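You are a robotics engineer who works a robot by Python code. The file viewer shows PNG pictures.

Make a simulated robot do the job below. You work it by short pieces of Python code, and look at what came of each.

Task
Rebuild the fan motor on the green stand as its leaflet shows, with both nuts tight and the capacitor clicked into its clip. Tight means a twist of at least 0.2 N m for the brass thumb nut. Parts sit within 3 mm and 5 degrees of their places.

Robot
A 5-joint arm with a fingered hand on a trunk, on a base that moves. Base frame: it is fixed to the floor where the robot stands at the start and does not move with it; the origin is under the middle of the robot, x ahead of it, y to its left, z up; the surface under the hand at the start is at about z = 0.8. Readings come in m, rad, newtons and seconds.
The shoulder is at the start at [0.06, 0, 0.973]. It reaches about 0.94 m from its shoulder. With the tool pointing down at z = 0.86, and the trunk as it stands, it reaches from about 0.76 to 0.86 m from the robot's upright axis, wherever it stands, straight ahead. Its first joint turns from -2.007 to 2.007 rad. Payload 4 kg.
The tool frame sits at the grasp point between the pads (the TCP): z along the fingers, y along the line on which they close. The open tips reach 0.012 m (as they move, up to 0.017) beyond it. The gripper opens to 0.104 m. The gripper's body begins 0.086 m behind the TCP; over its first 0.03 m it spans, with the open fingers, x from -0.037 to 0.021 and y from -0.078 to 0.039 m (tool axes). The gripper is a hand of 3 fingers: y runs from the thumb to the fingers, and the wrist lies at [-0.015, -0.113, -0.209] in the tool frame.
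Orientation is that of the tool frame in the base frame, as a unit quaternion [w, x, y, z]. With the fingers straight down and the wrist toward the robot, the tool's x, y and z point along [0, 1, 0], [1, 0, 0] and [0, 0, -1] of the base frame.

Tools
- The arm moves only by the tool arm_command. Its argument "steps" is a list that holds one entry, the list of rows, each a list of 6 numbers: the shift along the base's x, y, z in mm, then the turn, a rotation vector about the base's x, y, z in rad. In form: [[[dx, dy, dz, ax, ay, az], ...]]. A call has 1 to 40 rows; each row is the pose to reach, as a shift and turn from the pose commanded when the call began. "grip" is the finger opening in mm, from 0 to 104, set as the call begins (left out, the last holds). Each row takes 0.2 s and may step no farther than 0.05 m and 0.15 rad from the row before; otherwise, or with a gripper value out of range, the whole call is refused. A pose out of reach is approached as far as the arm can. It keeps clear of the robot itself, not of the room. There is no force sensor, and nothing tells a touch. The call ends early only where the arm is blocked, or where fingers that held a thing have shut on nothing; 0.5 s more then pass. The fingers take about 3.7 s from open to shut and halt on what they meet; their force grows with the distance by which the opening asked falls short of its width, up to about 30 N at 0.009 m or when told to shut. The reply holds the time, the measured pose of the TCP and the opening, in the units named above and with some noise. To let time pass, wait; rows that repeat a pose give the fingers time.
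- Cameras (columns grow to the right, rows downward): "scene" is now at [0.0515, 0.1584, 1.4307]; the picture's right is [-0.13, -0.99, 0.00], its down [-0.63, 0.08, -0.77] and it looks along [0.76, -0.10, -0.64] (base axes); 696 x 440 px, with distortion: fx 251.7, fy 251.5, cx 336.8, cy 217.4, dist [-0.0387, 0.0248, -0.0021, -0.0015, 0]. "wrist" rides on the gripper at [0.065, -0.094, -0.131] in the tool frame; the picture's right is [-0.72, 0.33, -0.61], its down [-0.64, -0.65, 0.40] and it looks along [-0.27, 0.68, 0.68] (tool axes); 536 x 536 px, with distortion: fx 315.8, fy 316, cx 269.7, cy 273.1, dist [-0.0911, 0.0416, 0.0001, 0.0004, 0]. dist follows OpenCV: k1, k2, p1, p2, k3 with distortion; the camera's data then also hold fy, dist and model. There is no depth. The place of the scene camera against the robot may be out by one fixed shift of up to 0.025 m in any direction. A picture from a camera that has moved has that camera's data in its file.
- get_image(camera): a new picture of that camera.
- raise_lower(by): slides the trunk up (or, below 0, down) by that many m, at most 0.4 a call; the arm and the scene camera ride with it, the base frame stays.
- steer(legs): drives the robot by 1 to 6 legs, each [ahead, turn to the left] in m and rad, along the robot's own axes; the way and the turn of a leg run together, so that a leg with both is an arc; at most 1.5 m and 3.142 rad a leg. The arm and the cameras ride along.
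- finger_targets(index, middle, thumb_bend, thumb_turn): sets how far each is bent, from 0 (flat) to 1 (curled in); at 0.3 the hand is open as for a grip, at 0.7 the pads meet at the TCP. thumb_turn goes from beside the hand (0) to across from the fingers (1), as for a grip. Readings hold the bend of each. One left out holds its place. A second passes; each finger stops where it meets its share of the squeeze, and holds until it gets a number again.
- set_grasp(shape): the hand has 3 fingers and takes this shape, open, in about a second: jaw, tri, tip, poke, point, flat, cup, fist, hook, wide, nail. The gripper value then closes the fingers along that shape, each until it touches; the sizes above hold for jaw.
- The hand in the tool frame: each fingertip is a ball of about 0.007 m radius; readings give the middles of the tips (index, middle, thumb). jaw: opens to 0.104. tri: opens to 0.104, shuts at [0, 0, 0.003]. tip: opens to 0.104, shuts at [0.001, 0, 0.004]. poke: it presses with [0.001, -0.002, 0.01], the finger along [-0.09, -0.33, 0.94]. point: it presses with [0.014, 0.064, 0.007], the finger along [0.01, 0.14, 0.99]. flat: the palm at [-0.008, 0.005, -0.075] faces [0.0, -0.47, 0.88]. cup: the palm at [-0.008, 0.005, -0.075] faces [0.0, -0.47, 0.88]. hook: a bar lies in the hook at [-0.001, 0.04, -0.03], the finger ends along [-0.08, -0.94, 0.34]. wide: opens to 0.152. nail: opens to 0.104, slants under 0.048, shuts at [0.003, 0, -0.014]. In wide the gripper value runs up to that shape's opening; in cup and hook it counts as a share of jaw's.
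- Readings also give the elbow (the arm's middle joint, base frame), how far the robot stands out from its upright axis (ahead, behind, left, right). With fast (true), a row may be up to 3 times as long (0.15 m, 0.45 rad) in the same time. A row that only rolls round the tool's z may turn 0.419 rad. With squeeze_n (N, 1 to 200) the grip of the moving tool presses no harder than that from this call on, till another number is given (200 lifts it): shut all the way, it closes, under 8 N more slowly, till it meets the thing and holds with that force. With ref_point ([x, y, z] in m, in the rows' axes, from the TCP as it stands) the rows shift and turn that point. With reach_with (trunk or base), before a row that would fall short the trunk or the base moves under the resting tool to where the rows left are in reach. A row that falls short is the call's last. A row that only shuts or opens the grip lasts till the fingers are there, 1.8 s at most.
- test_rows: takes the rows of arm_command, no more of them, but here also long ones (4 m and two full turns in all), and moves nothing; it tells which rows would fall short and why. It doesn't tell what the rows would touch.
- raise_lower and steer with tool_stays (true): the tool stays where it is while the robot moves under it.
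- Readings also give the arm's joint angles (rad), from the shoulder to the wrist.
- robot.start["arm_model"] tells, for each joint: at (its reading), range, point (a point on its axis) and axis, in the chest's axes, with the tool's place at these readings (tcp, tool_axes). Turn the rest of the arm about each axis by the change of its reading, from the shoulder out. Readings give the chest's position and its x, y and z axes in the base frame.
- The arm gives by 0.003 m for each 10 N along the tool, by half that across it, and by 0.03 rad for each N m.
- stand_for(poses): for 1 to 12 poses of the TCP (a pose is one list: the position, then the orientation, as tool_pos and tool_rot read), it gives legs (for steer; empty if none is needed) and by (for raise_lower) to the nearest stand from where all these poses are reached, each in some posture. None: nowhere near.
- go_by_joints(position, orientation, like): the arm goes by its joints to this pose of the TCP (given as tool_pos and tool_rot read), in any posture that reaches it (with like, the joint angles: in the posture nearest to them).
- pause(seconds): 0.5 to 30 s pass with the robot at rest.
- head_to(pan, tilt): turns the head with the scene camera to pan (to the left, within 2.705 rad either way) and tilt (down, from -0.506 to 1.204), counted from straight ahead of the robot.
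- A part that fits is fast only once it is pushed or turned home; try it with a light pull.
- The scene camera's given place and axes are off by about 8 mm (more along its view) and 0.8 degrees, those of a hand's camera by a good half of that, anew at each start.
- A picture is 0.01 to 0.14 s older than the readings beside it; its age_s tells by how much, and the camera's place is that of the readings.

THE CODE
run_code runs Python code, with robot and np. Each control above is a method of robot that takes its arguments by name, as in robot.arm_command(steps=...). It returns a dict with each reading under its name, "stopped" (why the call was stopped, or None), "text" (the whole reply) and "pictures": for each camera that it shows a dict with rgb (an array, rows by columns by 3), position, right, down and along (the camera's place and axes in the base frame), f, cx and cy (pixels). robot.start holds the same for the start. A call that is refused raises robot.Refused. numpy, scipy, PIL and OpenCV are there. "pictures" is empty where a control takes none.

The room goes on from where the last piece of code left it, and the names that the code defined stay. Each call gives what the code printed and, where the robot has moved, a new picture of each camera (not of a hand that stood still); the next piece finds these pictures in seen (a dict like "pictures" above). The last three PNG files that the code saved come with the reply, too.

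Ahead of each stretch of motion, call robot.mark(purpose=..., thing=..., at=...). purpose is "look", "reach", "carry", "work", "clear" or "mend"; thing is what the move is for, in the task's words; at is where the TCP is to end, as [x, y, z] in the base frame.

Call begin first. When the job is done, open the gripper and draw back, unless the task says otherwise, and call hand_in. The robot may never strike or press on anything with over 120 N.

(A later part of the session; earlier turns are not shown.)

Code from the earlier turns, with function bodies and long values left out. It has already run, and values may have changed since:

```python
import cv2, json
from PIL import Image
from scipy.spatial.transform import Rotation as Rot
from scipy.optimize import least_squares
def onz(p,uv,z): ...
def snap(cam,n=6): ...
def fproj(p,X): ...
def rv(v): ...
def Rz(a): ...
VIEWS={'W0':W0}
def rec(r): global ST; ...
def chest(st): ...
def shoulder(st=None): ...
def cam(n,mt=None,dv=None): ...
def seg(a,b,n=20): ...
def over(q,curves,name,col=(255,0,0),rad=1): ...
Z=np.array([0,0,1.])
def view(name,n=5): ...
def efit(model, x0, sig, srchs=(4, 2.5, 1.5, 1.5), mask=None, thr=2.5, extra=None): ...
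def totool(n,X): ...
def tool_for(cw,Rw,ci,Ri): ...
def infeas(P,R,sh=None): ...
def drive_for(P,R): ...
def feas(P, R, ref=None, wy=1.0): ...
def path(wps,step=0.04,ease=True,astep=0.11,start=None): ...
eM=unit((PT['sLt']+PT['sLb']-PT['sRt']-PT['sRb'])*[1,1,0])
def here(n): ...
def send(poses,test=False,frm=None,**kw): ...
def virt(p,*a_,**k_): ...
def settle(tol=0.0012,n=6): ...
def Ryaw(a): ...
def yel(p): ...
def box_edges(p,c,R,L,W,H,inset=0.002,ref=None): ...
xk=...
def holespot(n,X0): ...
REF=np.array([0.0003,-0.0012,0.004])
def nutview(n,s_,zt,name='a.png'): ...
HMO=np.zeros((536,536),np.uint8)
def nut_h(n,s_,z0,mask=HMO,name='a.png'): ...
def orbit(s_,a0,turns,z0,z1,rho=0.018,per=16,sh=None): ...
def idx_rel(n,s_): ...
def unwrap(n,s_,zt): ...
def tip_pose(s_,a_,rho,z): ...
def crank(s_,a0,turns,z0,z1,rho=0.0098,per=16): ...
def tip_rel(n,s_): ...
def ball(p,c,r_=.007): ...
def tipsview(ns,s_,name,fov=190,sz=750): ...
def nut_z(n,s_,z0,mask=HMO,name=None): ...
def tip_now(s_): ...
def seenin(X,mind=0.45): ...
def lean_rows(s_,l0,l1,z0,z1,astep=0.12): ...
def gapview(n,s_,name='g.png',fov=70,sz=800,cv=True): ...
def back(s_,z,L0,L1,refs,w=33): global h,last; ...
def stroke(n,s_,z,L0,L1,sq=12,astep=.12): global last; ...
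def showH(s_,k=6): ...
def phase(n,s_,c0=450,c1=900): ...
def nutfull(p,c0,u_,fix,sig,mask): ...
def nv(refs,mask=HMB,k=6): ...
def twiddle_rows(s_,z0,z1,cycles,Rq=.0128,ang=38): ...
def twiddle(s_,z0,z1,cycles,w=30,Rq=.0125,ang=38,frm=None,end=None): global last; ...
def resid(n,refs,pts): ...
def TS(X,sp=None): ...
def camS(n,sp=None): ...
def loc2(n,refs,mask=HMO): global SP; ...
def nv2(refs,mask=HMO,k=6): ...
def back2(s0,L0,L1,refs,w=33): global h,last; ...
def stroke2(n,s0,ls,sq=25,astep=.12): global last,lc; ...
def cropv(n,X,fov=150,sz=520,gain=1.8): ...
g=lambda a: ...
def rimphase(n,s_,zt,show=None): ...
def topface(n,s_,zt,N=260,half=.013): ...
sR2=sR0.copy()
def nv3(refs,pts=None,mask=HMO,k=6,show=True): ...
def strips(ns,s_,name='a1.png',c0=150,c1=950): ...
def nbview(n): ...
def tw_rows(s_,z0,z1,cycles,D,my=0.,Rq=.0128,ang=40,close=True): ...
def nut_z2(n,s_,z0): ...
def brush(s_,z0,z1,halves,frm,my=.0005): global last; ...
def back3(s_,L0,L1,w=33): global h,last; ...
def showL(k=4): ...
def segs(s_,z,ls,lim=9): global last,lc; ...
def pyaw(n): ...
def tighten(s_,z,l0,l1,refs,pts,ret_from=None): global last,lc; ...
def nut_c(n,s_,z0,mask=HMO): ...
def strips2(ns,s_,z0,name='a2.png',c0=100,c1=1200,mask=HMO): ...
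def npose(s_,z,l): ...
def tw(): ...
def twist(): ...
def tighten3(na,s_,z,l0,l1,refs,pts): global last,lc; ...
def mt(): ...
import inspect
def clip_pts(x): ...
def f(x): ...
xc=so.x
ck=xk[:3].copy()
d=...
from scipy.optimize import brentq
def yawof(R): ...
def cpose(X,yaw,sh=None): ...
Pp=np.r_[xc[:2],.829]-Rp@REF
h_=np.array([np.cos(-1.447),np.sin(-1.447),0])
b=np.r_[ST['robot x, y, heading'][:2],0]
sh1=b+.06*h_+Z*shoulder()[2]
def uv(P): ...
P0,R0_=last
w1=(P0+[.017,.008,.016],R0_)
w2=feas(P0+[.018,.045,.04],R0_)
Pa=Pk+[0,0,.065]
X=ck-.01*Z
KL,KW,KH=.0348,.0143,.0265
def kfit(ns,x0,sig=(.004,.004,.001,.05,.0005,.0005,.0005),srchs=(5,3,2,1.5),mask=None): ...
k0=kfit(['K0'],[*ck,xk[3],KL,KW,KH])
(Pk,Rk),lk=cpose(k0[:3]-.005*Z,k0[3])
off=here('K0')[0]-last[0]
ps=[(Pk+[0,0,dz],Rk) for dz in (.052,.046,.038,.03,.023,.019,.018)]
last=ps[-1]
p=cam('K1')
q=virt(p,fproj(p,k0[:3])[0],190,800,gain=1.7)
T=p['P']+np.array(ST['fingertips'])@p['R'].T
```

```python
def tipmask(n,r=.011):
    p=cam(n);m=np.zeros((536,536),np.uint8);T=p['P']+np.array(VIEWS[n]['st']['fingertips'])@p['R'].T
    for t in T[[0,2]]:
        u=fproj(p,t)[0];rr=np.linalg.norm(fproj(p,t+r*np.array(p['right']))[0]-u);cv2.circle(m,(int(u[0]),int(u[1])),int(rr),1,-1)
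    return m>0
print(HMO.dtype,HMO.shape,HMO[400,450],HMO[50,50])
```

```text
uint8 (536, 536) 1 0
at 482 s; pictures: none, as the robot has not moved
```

```python
S_=(.004,.004,.0002,.05,.0002,.0002,.0002)
k0=kfit(['K0'],[*k0[:4],.0346,.014,.027],sig=S_)
k1=kfit(['K1'],[*k0[:4],.0346,.014,.027],sig=S_,mask=tipmask('K1',.009).astype(np.uint8),srchs=(3,2,1.5))
yk=(k0[3]+k1[3]+xk[3])/3
(Pk,Rk),lk=cpose(k1[:3]-.005*Z,yk);print(Pk,lk,np.degrees(yk))
ps=[(Pk+[0,0,dz],Rk) for dz in (.014,.008,.003,0)]
send(ps,frm=last);last=ps[-1]
view('K2',6);print(ST['fingertips'],ST['width'])
k2=kfit(['K2'],k1,sig=S_,mask=tipmask('K2',.009).astype(np.uint8),srchs=(3,2,1.5))
def kshow(n,k,name='a1.png'):
    p=cam(n);q=virt(p,fproj(p,k[:3])[0],190,800,gain=1.7)
    T=p['P']+np.array(VIEWS[n]['st']['fingertips'])@p['R'].T;print('tips in cap frame',((T-k[:3])@Rz(k[3]))[[0,2]]*1000)
    over(q,box_edges(p,k[:3],Rz(k[3]),*k[4:7])+[ball(p,t) for t in T],name)
kshow('K2',k2)
```

```text
efit n 82 med 0.34 x [0.547  0.0853 0.8264 0.4343 0.0346 0.014  0.0275] sd*1e3 [0.19 0.07 0.2  7.03 0.17 0.13 0.56]
efit n 65 med 0.19 x [0.5464 0.0843 0.8264 0.4387 0.0346 0.0139 0.0271] sd*1e3 [0.17 0.07 0.2  6.83 0.15 0.13 0.21]
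[0.5478 0.0839 0.8253] -0.1589114890394508 24.66442653610524
t 483.2 stop None pos [0.548, 0.0843, 0.8266] rot [-0.059, 0.535, 0.841, 0.053] w 0.0499 base [0.0322, -0.2523, -0.66] chest [0.0313, -0.2512, 1.051] q [-1.292, 0.66, 0.0, 1.866, 0.0, -0.072, 0.248]
  err [0.2104 0.4454 0.7677] [-0.0017 -0.0023  0.0038] bend [0.5, 0.93, 0.52, 1.0]
[[0.0002, 0.0329, 0.0037], [-0.0083, -0.0043, -0.0465], [0.0005, -0.0333, 0.0025]] 0.0499
efit n 68 med 0.21 x [0.5475 0.0852 0.8264 0.4368 0.0345 0.0138 0.0271] sd*1e3 [0.19 0.07 0.2  6.04 0.17 0.11 0.2 ]
tips in cap frame [[ 33.1754  -0.2776  -3.0529]
 [-33.0337  -0.007   -3.5488]]
at 483 s; pictures: scene, wrist, a1.png
```

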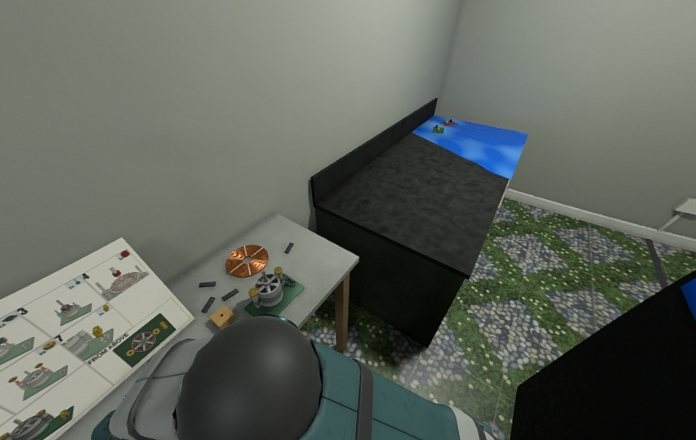

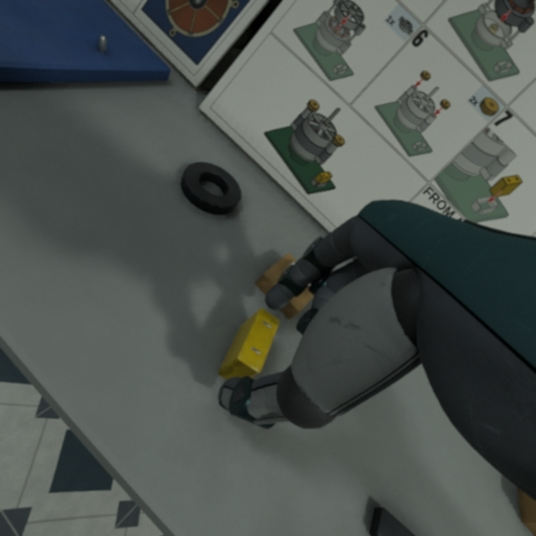

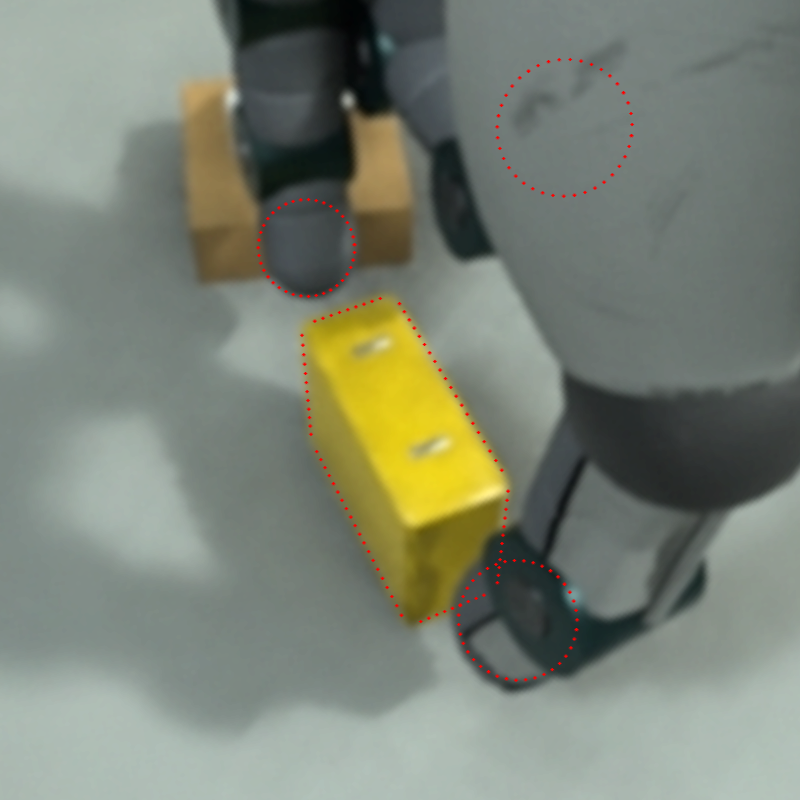

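```python
ps=[(Pk+[0,0,-.0015],Rk)]
send(ps,frm=last,grip=0,squeeze_n=14);last=ps[-1]
view('K3',6);rec(robot.get_image(camera='wrist')) if False else None
print(ST['fingertips'],ST['width']);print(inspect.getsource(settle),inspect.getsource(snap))
```

```text
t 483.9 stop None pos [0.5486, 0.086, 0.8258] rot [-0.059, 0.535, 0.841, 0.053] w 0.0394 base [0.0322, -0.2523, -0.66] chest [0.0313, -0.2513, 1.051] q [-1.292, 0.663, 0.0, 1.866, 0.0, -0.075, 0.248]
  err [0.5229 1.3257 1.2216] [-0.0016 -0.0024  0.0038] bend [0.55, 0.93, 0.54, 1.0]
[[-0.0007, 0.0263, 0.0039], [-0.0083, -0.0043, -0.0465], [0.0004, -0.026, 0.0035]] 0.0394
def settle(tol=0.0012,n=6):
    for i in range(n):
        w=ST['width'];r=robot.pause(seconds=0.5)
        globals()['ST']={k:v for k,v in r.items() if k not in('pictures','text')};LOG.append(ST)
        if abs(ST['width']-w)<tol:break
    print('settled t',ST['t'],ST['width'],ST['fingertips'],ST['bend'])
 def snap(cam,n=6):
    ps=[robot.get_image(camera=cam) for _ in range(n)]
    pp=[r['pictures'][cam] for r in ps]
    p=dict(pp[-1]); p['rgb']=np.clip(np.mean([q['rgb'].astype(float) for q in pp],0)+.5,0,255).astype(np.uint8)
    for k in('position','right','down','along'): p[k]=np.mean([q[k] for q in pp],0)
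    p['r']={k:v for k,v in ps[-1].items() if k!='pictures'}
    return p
at 484 s; pictures: scene, wrist
```

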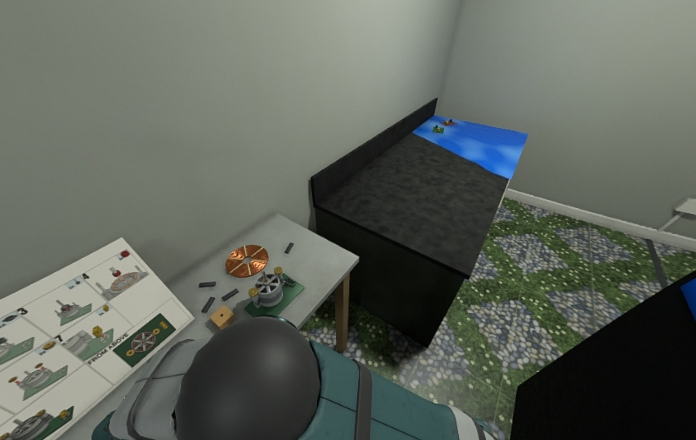

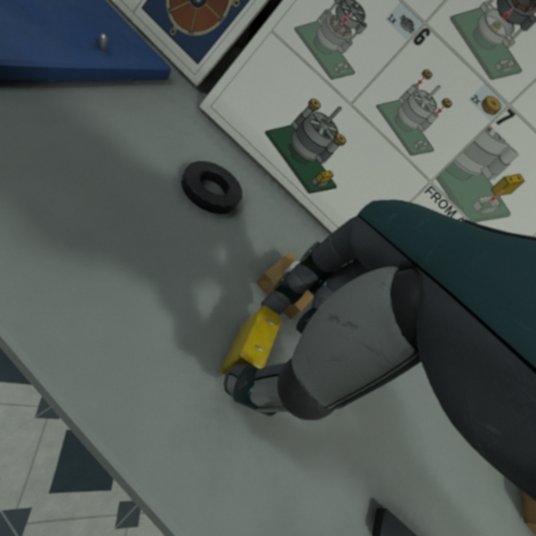

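```python
view('K3',6);print(VIEWS['K3']['r'])
k3=kfit(['K3'],k2,sig=S_,mask=tipmask('K3',.010).astype(np.uint8),srchs=(3,2,1.5));kshow('K3',k3)
p=cam('K3');Image.fromarray(virt(p,np.array([400,140]),260,1000,gain=1.7)['rgb']).save('a2.png')
```

```text
{'stopped': None, 'text': 'taken', 'taken': ''}
efit n 50 med 0.14 x [0.5485 0.086  0.8264 0.4473 0.0345 0.0139 0.0272] sd*1e3 [0.56 0.23 0.2  6.71 0.2  0.12 0.2 ]
tips in cap frame [[ 25.9458  -1.0605  -4.6247]
 [-26.3335   0.6395  -5.4273]]
at 484 s; pictures: a1.png, a2.png
```

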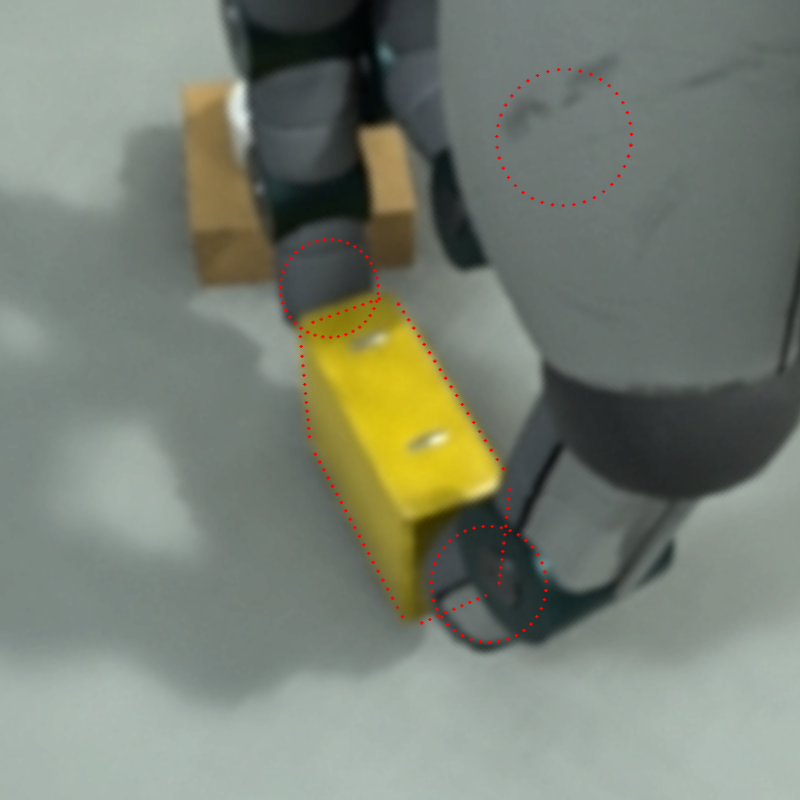

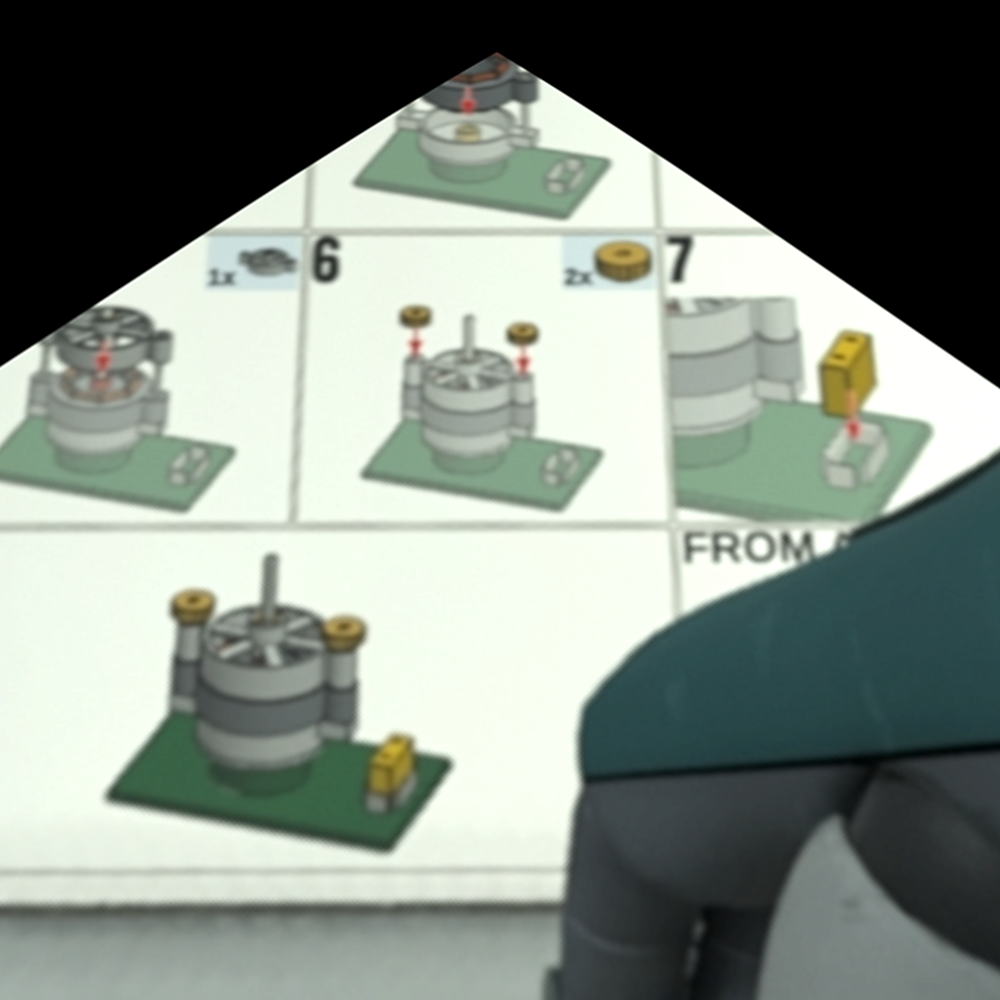

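```python
ci3=totool('K3',k3[:3]);print(ci3)
Rp=Rz(xc[3]-k3[3])@Rk;Pp=np.r_[xc[:2],.829]-Rp@REF
d=brentq(lambda d:infeas(Pp,Rp,sh1+d*h_),-1,1);bf=b+d*h_;print(d,uv(bf),np.linalg.norm((Pp-bf)[:2]),np.linalg.norm((Pk-b)[:2]))
ps=[(Pk+[0,0,dz],Rk) for dz in (.004,.014,.032,.06,.095,.13,.155,.168,.172)]
send(ps,test=True,frm=last)
```

```text
[ 0.0008  0.0005 -0.0012]
0.2920091622980198 [-0.003  -0.5465] 0.6033675323663227 0.6155301874509765
every row is in reach
fingertips at the last pose, as now bent (base frame): [[0.571, 0.095, 0.995], [0.55, 0.067, 1.043], [0.525, 0.074, 0.995]]
at 484 s; pictures: scene, wrist
```

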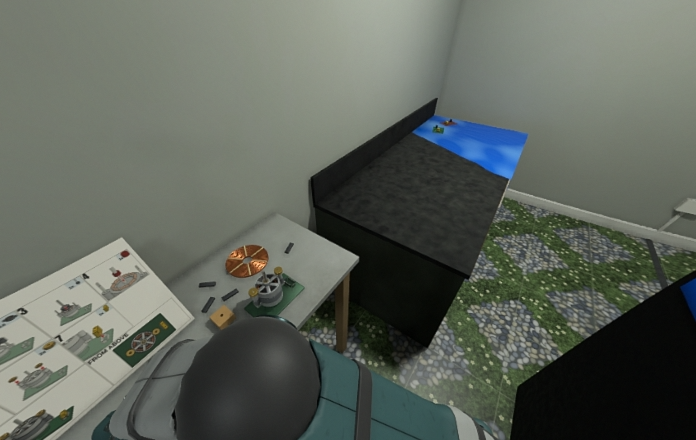

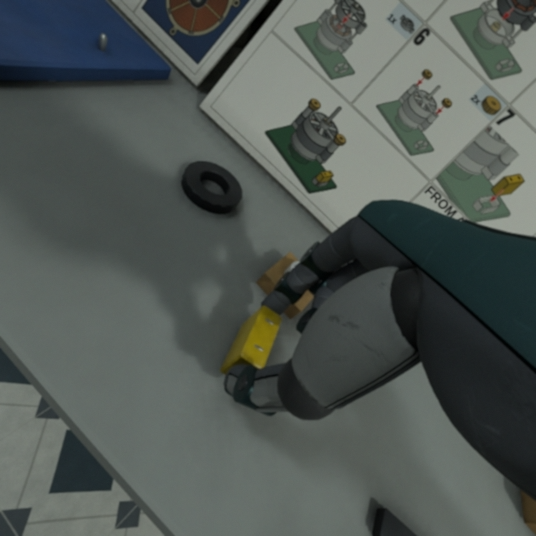

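```python
robot.mark(purpose='carry',thing='capacitor',at=[float(v) for v in Pp])
send(ps,frm=last);last=ps[-1]
view('K4',8);print(ST['fingertips'],ST['width'])
Ri=cam('K3')['R'].T@Rz(k3[3])
def inhand(n,ci,Ri,name='a1.png',sig=(.002,.002,.0007,.08,.08,.08),mask=None):
    p=cam(n);Y=yel(p);c0=p['P']+p['R']@ci;R0w=p['R']@Ri
    m=tipmask(n,.0095).astype(np.uint8);u=fproj(p,p['P']+p['R']@np.array(VIEWS[n]['st']['fingertips'][0]))[0];cv2.circle(m,(int(u[0]),int(u[1])),22,0,-1)
    x=efit(lambda x:[(Y,e) for e in box_edges(p,c0+R0w@x[:3],R0w@rv(x[3:]),.0345,.0139,.0271,ref=(c0,R0w))],np.zeros(6),sig,(4,2.5,1.5,1.5),mask=m,thr=10)
    c=c0+R0w@x[:3];Rw=R0w@rv(x[3:])
    q=virt(p,fproj(p,c)[0],150,900,gain=1.7);T=p['P']+np.array(VIEWS[n]['st']['fingertips'])@p['R'].T;print('tips in cap frame',((T-c)@Rw)[[0,2]]*1000)
    top=np.array([c+Rw@[a*.01725,b_*.00695,0] for a,b_ in((1,1),(1,-1),(-1,-1),(-1,1))])
    over(q,box_edges(p,c,Rw,.0345,.0139,.0271)+[ball(p,t) for t in T]+[(seg(top[i],top[i-1],8),(0,0,255)) for i in range(4)],name)
    return p['R'].T@(c-p['P']),p['R'].T@Rw
ci4,Ri4=inhand('K4',ci3,Ri);print(ci4)
```

```text
t 486.2 stop None pos [0.5476, 0.0829, 0.9985] rot [-0.059, 0.535, 0.841, 0.053] w 0.0315 base [0.0322, -0.2523, -0.66] chest [0.0312, -0.2514, 1.051] q [-1.292, 0.351, 0.0, 1.778, 0.0, 0.325, 0.246]
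  err [-0.2213 -0.5631  0.9769] [-0.0023 -0.003   0.0049] bend [0.58, 1.0, 0.58, 1.0]
[[-0.0008, 0.0218, 0.0037], [-0.0087, -0.0031, -0.0574], [0.0006, -0.0231, 0.003]] 0.0315
efit n 57 med 0.14 x [ 0.0026  0.     -0.0002 -0.0303  0.0431 -0.0335] sd*1e3 [ 0.81  0.29  0.7   6.5  33.77  9.13]
tips in cap frame [[ 19.0363  -0.4035  -3.6146]
 [-25.837   -0.0147  -5.7813]]
[ 0.0009  0.0031 -0.001 ]
at 486 s; pictures: scene, wrist, a1.png
```

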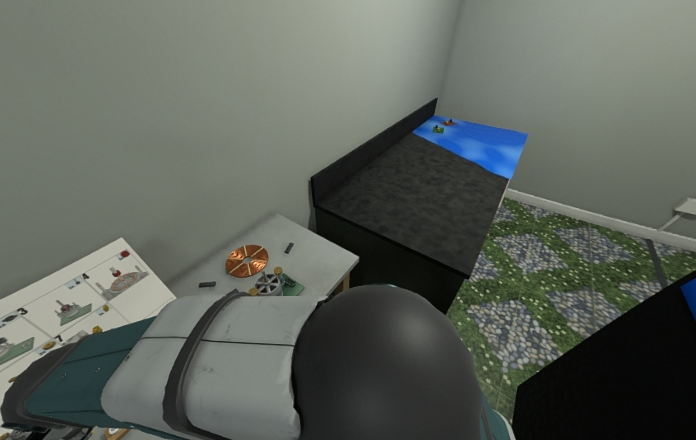

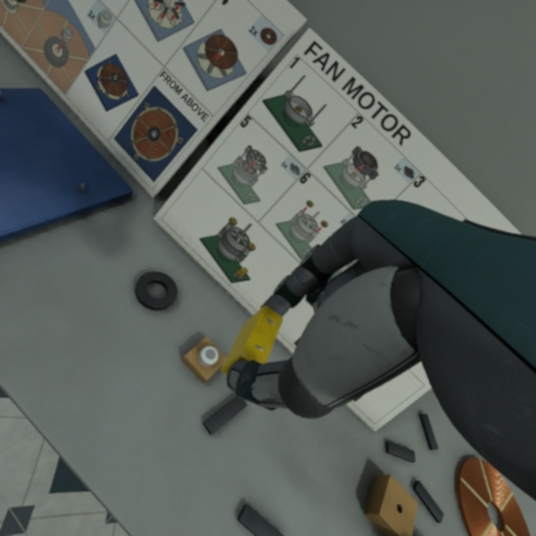

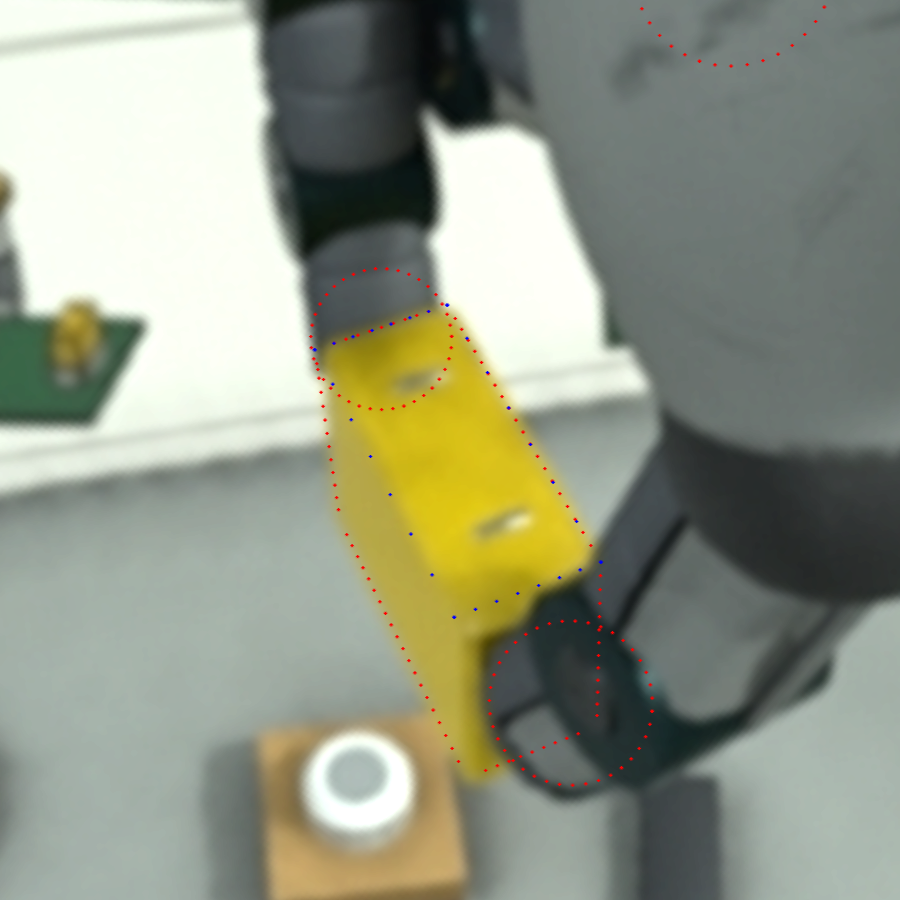

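```python
p=cam('K2');q2=virt(p,fproj(p,k2[:3])[0],190,800,gain=1.7)
TK=np.array([(onz(q2,np.array(u),k2[2]+.001)-k2[:3])@Rz(k2[3]) for u in((371,347),(430,447))]);print(TK*1000)
p=cam('K4');q4=virt(p,fproj(p,p['P']+p['R']@ci4)[0],150,900,gain=1.7)
def inhand(n,ci,Ri,q=None,us=None,name='a1.png',sig=(.002,.002,.0005,.08,.03,.08)):
    p=cam(n);Y=yel(p);c0=p['P']+p['R']@ci;R0w=p['R']@Ri
    m=tipmask(n,.0095).astype(np.uint8);T=p['P']+np.array(VIEWS[n]['st']['fingertips'])@p['R'].T
    def ex(x):
        c=c0+R0w@x[:3];Rw=R0w@rv(x[3:]);o=[(((T[0]+T[2])/2-c)@Rw[:,0])/.0007]
        if q is not None:o+=list((fproj(q,c+TK@Rw.T)-np.array(us)).ravel()/1.0)*3
        return np.array(o)
    x=efit(lambda x:[(Y,e) for e in box_edges(p,c0+R0w@x[:3],R0w@rv(x[3:]),.0345,.0139,.0271,ref=(c0,R0w))],np.zeros(6),sig,(4,2.5,1.5,1.5),mask=m,thr=10,extra=ex)
    c=c0+R0w@x[:3];Rw=R0w@rv(x[3:])
    q=virt(p,fproj(p,c)[0],150,900,gain=1.7);print('tips in cap frame',((T-c)@Rw)[[0,2]]*1000)
    top=np.array([c+Rw@[a*.01725,b_*.00695,0] for a,b_ in((1,1),(1,-1),(-1,-1),(-1,1))])
    over(q,box_edges(p,c,Rw,.0345,.0139,.0271)+[ball(p,t) for t in T]+[(seg(top[i],top[i-1],8),(0,0,255)) for i in range(4)]+[c+TK@Rw.T],name)
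    return p['R'].T@(c-p['P']),p['R'].T@Rw
ci4b,Ri4b=inhand('K4',ci3,Ri,q4,[(421,381),(503,525)]);print(ci4b,Rot.from_matrix(Ri.T@Ri4b).as_rotvec())
Pp,Rp=tool_for(np.r_[xc[:2],.834],Rz(np.radians(7.8)),ci4b,Ri4b);print(Pp,Rp)
d=brentq(lambda d:infeas(Pp,Rp,sh1+d*h_),-1,1);bf=b+d*h_;print(d,uv(bf))
```

```text
[[ 8.9806  0.1     1.    ]
 [-9.0159  0.0152  1.    ]]
efit n 45 med 0.25 x [ 0.0014 -0.0005 -0.0002 -0.0092 -0.0173 -0.0194] sd*1e3 [0.37 0.18 0.52 3.88 8.68 5.01]
tips in cap frame [[ 19.9404  -0.1942  -4.7033]
 [-24.9732   0.7857  -4.1809]]
[ 0.0003  0.0019 -0.0011] [-0.0092 -0.0173 -0.0194]
[ 0.649  -0.389   0.8329] [[-0.1415  0.9898 -0.0147]
 [ 0.9761  0.142   0.1644]
 [ 0.1648  0.0089 -0.9863]]
0.31663321706609515 [-0.0032 -0.5711]
at 486 s; pictures: a1.png
```

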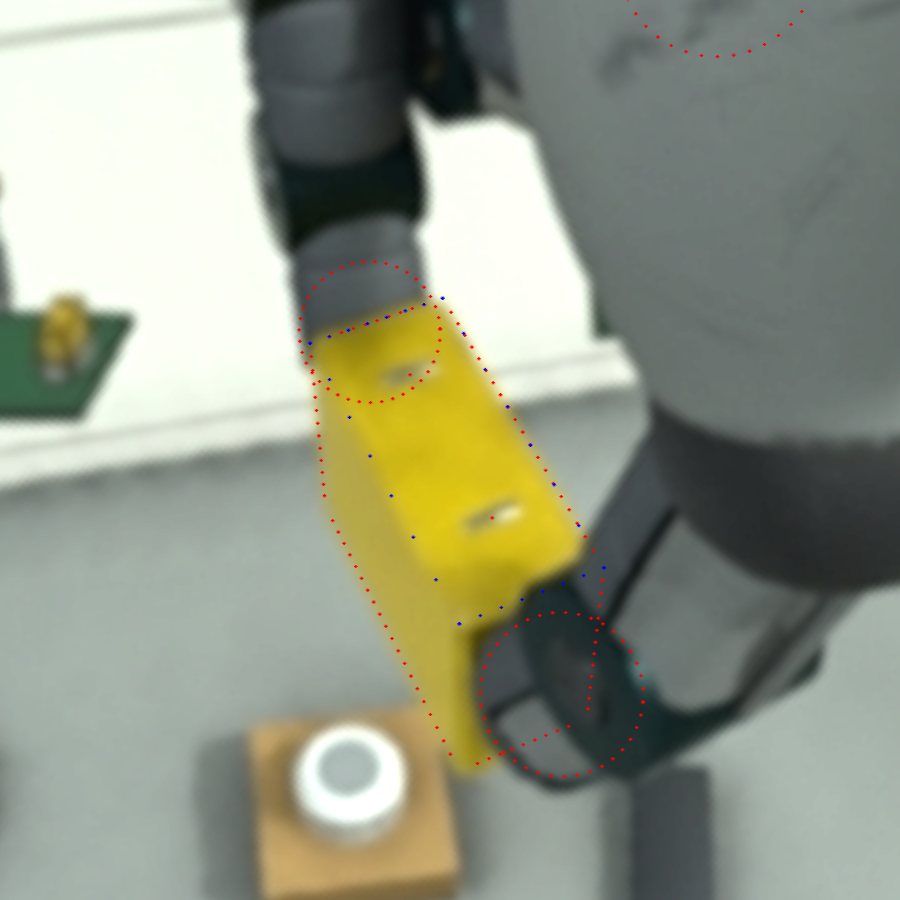

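```python
r=rec(robot.steer(legs=[[0,-0.498]],tool_stays=True));print(r['text'][:900])
```

```text
t 491.1 stop None pos [0.5475, 0.085, 0.9971] rot [-0.061, 0.536, 0.84, 0.052] w 0.0315 base [0.0272, -0.254, -1.158] chest [0.0313, -0.2512, 1.051] q [-1.791, 0.433, 0.0, 1.658, 0.0, 0.367, 0.253]
t: 491.1
tool_pos: [0.5475, 0.085, 0.9971]
tool_rot: [-0.061, 0.536, 0.84, 0.052]
width: 0.0315
shape: tip
bend: [0.58, 1.0, 0.58, 1.0]
fingertips: [[-0.0008, 0.0218, 0.0037], [-0.0087, -0.0031, -0.0574], [-0.0012, -0.0226, 0.0031]]
joint angles: [-1.791, 0.433, 0.0, 1.658, 0.0, 0.367, 0.253]
elbow: [0.1988, -0.2013, 1.3464]
trunk travel left (down, up): [-0.564, 0.426]
robot x, y, heading: [0.0272, -0.254, -1.158]
stands out: [0.286, 0.286, 0.655, 0.326]
chest position: [0.0313, -0.2512, 1.051]
chest axes: [[0.4032, -0.9151, 0.0001], [0.9151, 0.4032, -0.0003], [0.0002, 0.0002, 1.0]]
head pan, tilt: [-0.129, 0.693]
at 491 s; pictures: scene, wrist
```

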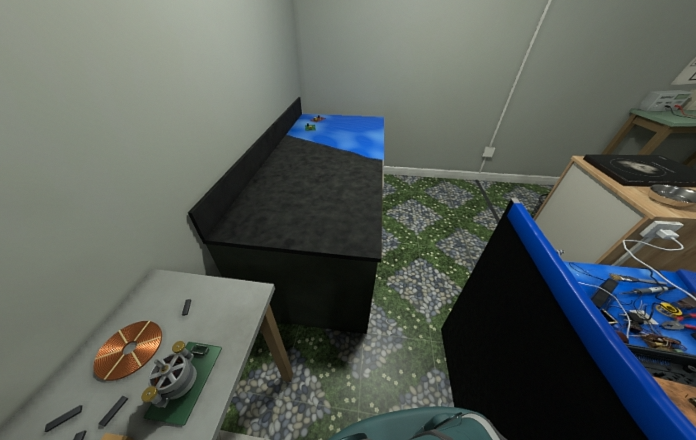

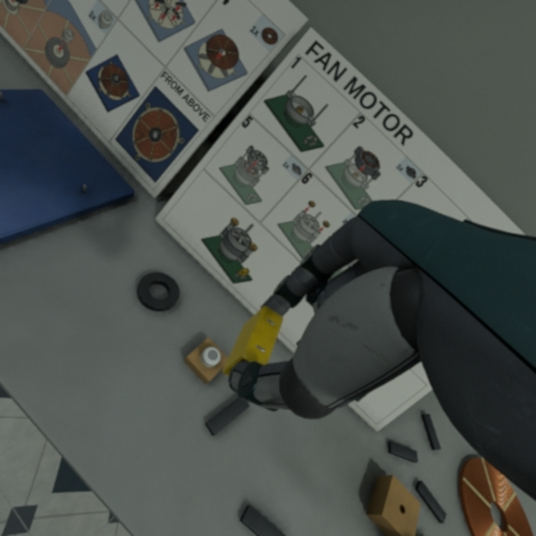

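```python
ps_=snap('scene',4)
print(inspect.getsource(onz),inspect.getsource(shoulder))
for nm,u in [('bench far',(442,329)),('bench near',(454,405)),('cab',(367,332)),('cab2',(280,322)),('leg',(288,382))]:
    X=onz(ps_,np.array(u,float),0);print(nm,X,uv(X))
print('cab top',[uv(onz(ps_,np.array([381,258.]),z_)) for z_ in(.7,.8,.9)])
print('clip',onz(ps_,np.array([201,350.]),.815),uv(chest(ST)[0]),np.arctan2(chest(ST)[1][1,0],chest(ST)[1][0,0]))
```

```text
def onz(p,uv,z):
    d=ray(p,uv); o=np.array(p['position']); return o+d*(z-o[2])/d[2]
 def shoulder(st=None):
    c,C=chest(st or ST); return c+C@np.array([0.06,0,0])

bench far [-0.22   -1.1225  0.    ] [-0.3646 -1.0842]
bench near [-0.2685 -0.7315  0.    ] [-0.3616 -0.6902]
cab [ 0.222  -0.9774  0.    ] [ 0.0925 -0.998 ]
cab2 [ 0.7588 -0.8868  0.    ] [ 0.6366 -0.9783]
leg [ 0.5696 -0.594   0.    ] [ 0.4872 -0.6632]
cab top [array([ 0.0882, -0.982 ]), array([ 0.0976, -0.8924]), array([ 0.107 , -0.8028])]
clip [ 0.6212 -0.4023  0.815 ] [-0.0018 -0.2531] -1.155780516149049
at 491 s; pictures: none, as the robot has not moved
```

```python
r=rec(robot.steer(legs=[[0,-0.283],[0.31,0]]));print(r['stopped'],uv(chest(ST)[0]),uv(shoulder()),ST['fingertips'])
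view('K5',8)
print(drive_for(Pp,Rp),infeas(Pp,Rp))
def clip_curves(x):
    Q=clip_pts(x);return [seg(Q['Nl'],Q['Nr'],6),seg(Q['Fl'],Q['Fr'],6),seg(Q['Ln'],Q['Lf'],12),seg(Q['Rn'],Q['Rf'],12)]
p=cam('K5');q=virt(p,fproj(p,xc[:3])[0],150,900,gain=1.9);over(q,clip_curves(xc),'a1.png');
```

```text
t 498.5 stop stopped in leg 2: the robot was blocked (the scanner: something stands in the base's way); the commanded pose is now the measured one pos [0.6559, -0.3379, 0.9984] rot [-0.052, 0.653, 0.753, 0.061] w 0.0308 base [0.0655, -0.5145, -1.444] chest [0.0661, -0.5141, 1.0507] q [-1.789, 0.433, 0.0, 1.658, 0.0, 0.367, 0.253]
stopped in leg 2: the robot was blocked (the scanner: something stands in the base's way); the commanded pose is now the measured one [-0.0016 -0.5183] [-0.0019 -0.5783] [[-0.0008, 0.0218, 0.0037], [-0.0087, -0.0031, -0.0574], [-0.0012, -0.0226, 0.0031]]
(0.05244575410533505, array([-0.0023, -0.6308]), np.float64(0.6161748395772204)) 0.065793008801367
at 498 s; pictures: scene, wrist, a1.png
```

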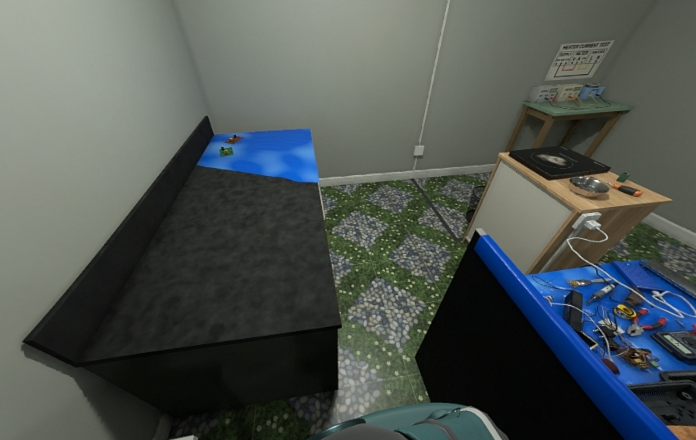

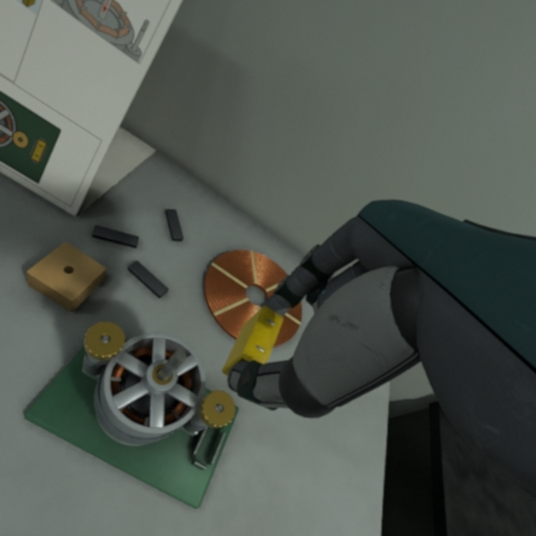

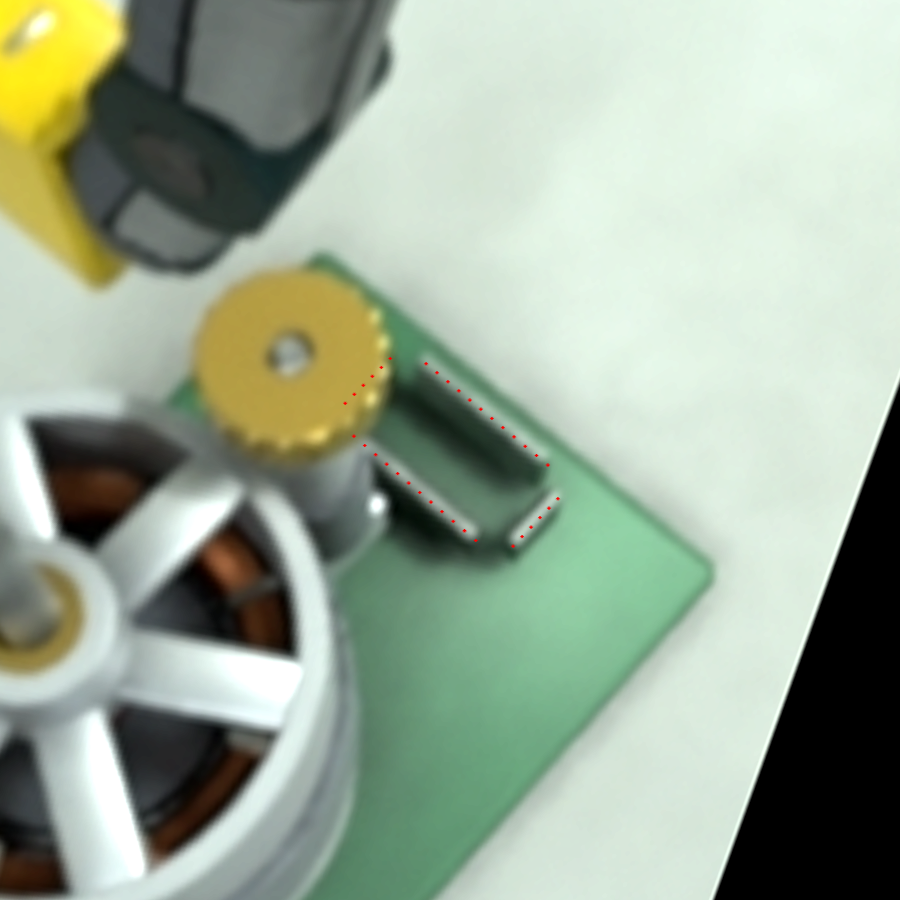

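```python
ci,Ri=ci4b,Ri4b
aC=np.radians(7.7)
def kpose(Xb,yaw,ci,Ri):
    # capacitor's bottom centre at Xb, long axis level at this yaw; the tilt about the long axis follows from the five joints
    def mk(t):
        Rw=Rz(yaw)@rv([t,0,0]);return tool_for(np.array(Xb)+.027*Rw[:,2],Rw,ci,Ri)
    t=brentq(lambda t:infeas(*mk(t)),-.4,.4);return mk(t),t
(P1,R1),t1=kpose(np.r_[xc[:2],xc[2]+.010],aC-np.radians(1),ci,Ri);print(P1,R1,np.degrees(t1))
(P2,R2),t2=kpose(np.r_[xc[:2],.806],aC-np.radians(1),ci,Ri)
for zz in(.897,.909):print('nut edge in tool',R2.T@(np.r_[sR2[:2]-.012*eM[:2],zz]-P2))
st_=feas(*here('K5'))
ps=path([feas(P1+[.002,-.004,.115],R1),feas(P1+[.001,-.006,.07],R1),feas(P1+[0,-.002,.015],R1)],step=.03,start=st_)[:-1]+[feas(P1+[0,-.001,.008],R1),(P1+[0,0,.002],R1),(P1,R1)]
for P,R in ps:print(P)
send(ps+[(P2,R2)],test=True,frm=st_)
```

```text
[ 0.6488 -0.3877  0.8556] [[-0.1235  0.9923 -0.0061]
 [ 0.9853  0.1234  0.1178]
 [ 0.1177  0.0086 -0.993 ]] -2.731178887468594
nut edge in tool [ 0.025   0.0033 -0.0626]
nut edge in tool [ 0.0264  0.0034 -0.0745]
[ 0.6554 -0.3471  0.9931]
[ 0.6537 -0.3637  0.9847]
[ 0.6513 -0.3873  0.9728]
[ 0.6504 -0.3927  0.9489]
[ 0.6498 -0.3935  0.9223]
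[ 0.6493 -0.3915  0.8958]
[ 0.649  -0.3903  0.8785]
[ 0.6488 -0.3887  0.8636]
[ 0.6488 -0.3877  0.8576]
[ 0.6488 -0.3877  0.8556]
every row is in reach
fingertips at the last pose, as now bent (base frame): [[0.67, -0.387, 0.828], [0.646, -0.405, 0.889], [0.625, -0.392, 0.829]]
at 498 s; pictures: scene, wrist
```

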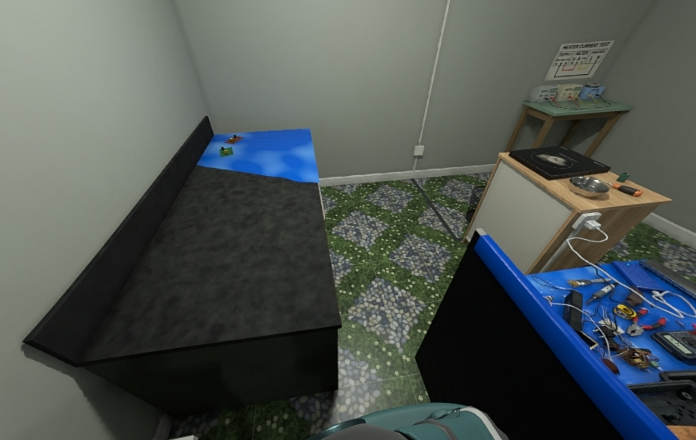

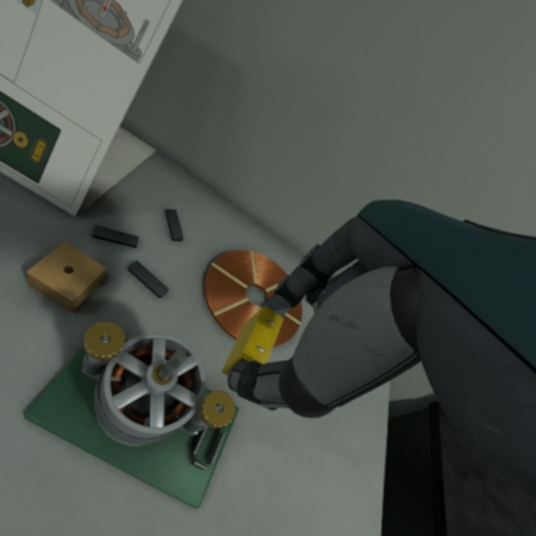

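```python
robot.mark(purpose='carry',thing='capacitor',at=[float(v) for v in P2])
send(ps,frm=st_);last=ps[-1]
view('K6',8);print(ST['fingertips'])
def cshow(n,ci,Ri,x,name='a1.png',fov=150,sz=1000):
    p=cam(n);c=p['P']+p['R']@ci;Rw=p['R']@Ri
    q=virt(p,fproj(p,(c+x[:3])/2)[0],fov,sz,gain=1.9);over(q,clip_curves(x)+[(e,(0,0,255)) for e in box_edges(p,c,Rw,.0345,.0139,.0271)],name)
    print('bottom in clip frame',(c-.027*Rw[:,2]-x[:3])@Rz(x[3])*1000,'rot deg',np.degrees(Rot.from_matrix(Rz(x[3]).T@Rw).as_rotvec()));return q
q6=cshow('K6',ci,Ri,xc)
```

```text
t 501.3 stop None pos [0.6483, -0.3888, 0.8555] rot [-0.041, 0.66, 0.749, 0.041] w 0.0308 base [0.0655, -0.5145, -1.444] chest [0.0661, -0.5141, 1.0507] q [-1.723, 0.614, 0.0, 1.822, 0.0, 0.045, 0.187]
  err [-0.5703 -0.5014 -0.8326] [-0.0034  0.0018  0.0036] bend [0.58, 1.0, 0.59, 1.0]
[[-0.0008, 0.0218, 0.0037], [-0.0087, -0.0031, -0.0574], [-0.0012, -0.0226, 0.0031]]
bottom in clip frame [-0.6836 -0.4983  9.167 ] rot deg [-2.9143  0.1386 -0.5907]
at 501 s; pictures: scene, wrist, a1.png
```

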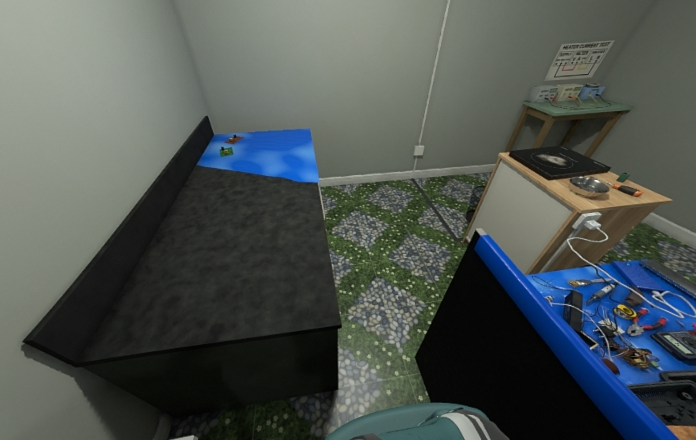

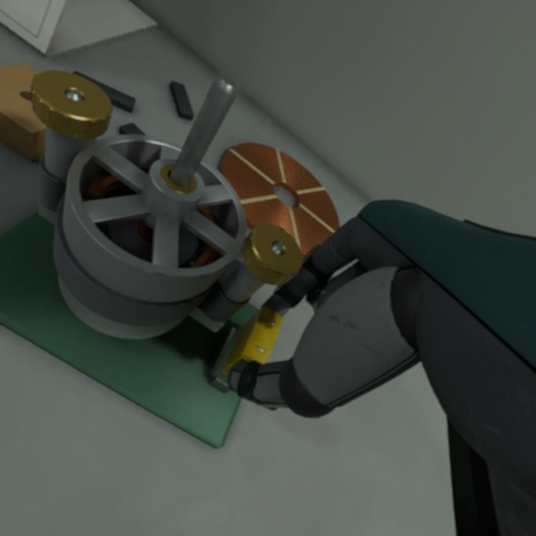

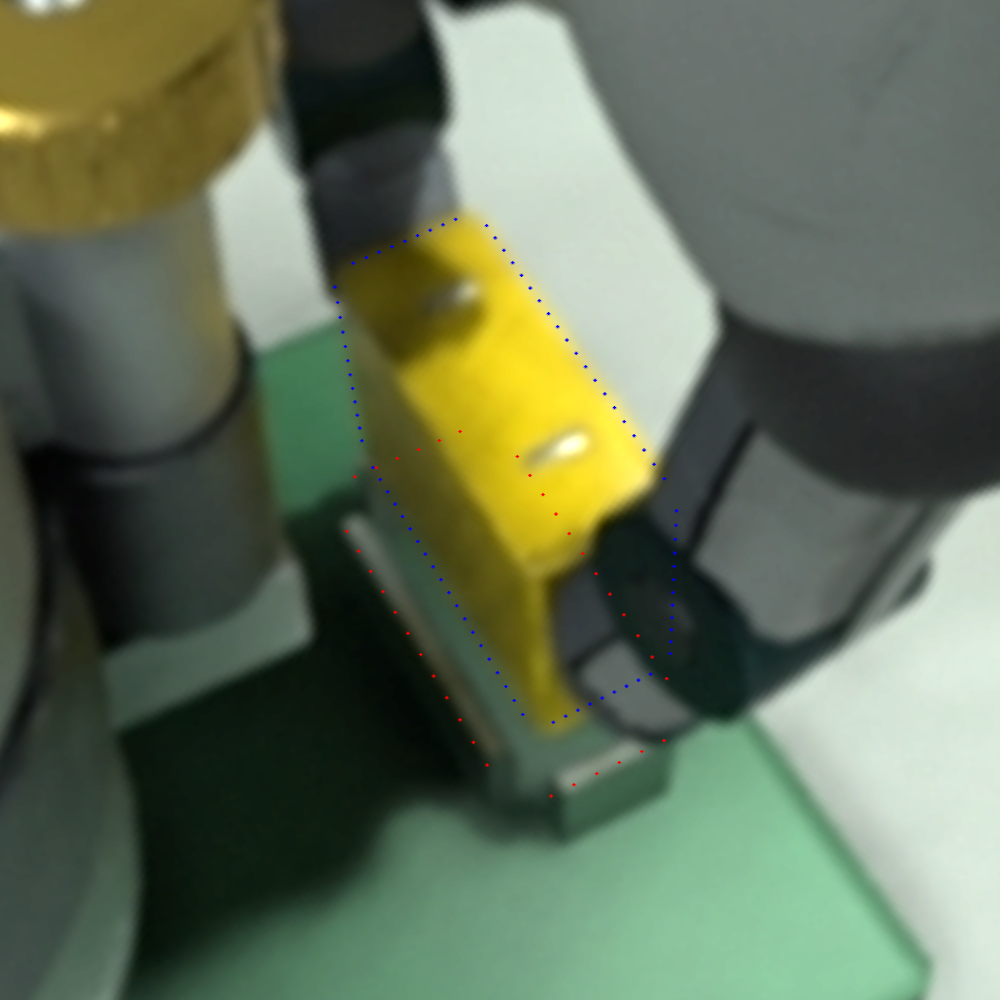

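```python
def cfit(q,obs,x0):
    def mk(d): y=x0.copy();y[:2]+=d[:2];y[3]+=d[2];return y
    so=least_squares(lambda d:np.r_[np.concatenate([fproj(q,clip_pts(mk(d))[k])[0]-u for k,u in obs.items()])/2,d[2]/.01],np.zeros(3),x_scale=.001);print(so.x*1000,np.round(so.fun*2,1));return mk(so.x)
x6=cfit(q6,dict(Lf=(351,521),Ln=(497,757),Nl=(560,789)),xc)
Nl=clip_pts(x6)['Nl'];e_=Rz(x6[3])[:,0]
for hh in(.009,.011,.013):print(hh,fproj(q6,Nl+.001*e_-hh*Z))
off=here('K6')[0]-last[0];print(off)
def kp(dz,dx=0,dy=0): return kpose(x6[:3]+Rz(x6[3])@[dx,dy,dz]-.5*off*[1,1,0],aC-np.radians(1),ci,Ri)[0]
ps=[kp(.007),kp(.003),kp(.0005)]
send(ps,frm=last);last=ps[-1]
view('K7',8);print(ST['fingertips']);q7=cshow('K7',ci,Ri,x6)
```

```text
[ 0.5296 -0.9762  4.3285] [ 2.4  3.2 -1.7 -0.6 -0.6 -2.   0.9]
0.009 [[552.0025 822.129 ]]
0.011 [[551.5793 831.4258]]
0.013 [[551.1629 840.5725]]
[-0.0006 -0.0005 -0.0008]
t 502.2 stop None pos [0.6489, -0.3899, 0.8477] rot [-0.04, 0.66, 0.749, 0.04] w 0.0305 base [0.0655, -0.5145, -1.444] chest [0.0662, -0.5141, 1.0507] q [-1.719, 0.632, 0.0, 1.822, 0.0, 0.026, 0.185]
  err [-0.5486 -1.4389  0.4955] [-0.0038  0.0009  0.0019] bend [0.57, 1.0, 0.59, 1.0]
[[0.0002, 0.0232, 0.0032], [-0.0087, -0.0031, -0.0574], [-0.0006, -0.0217, 0.0028]]
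bottom in clip frame [-0.4563 -1.2334  0.9972] rot deg [-3.0052  0.1036 -0.937 ]
at 502 s; pictures: scene, wrist, a1.png
```

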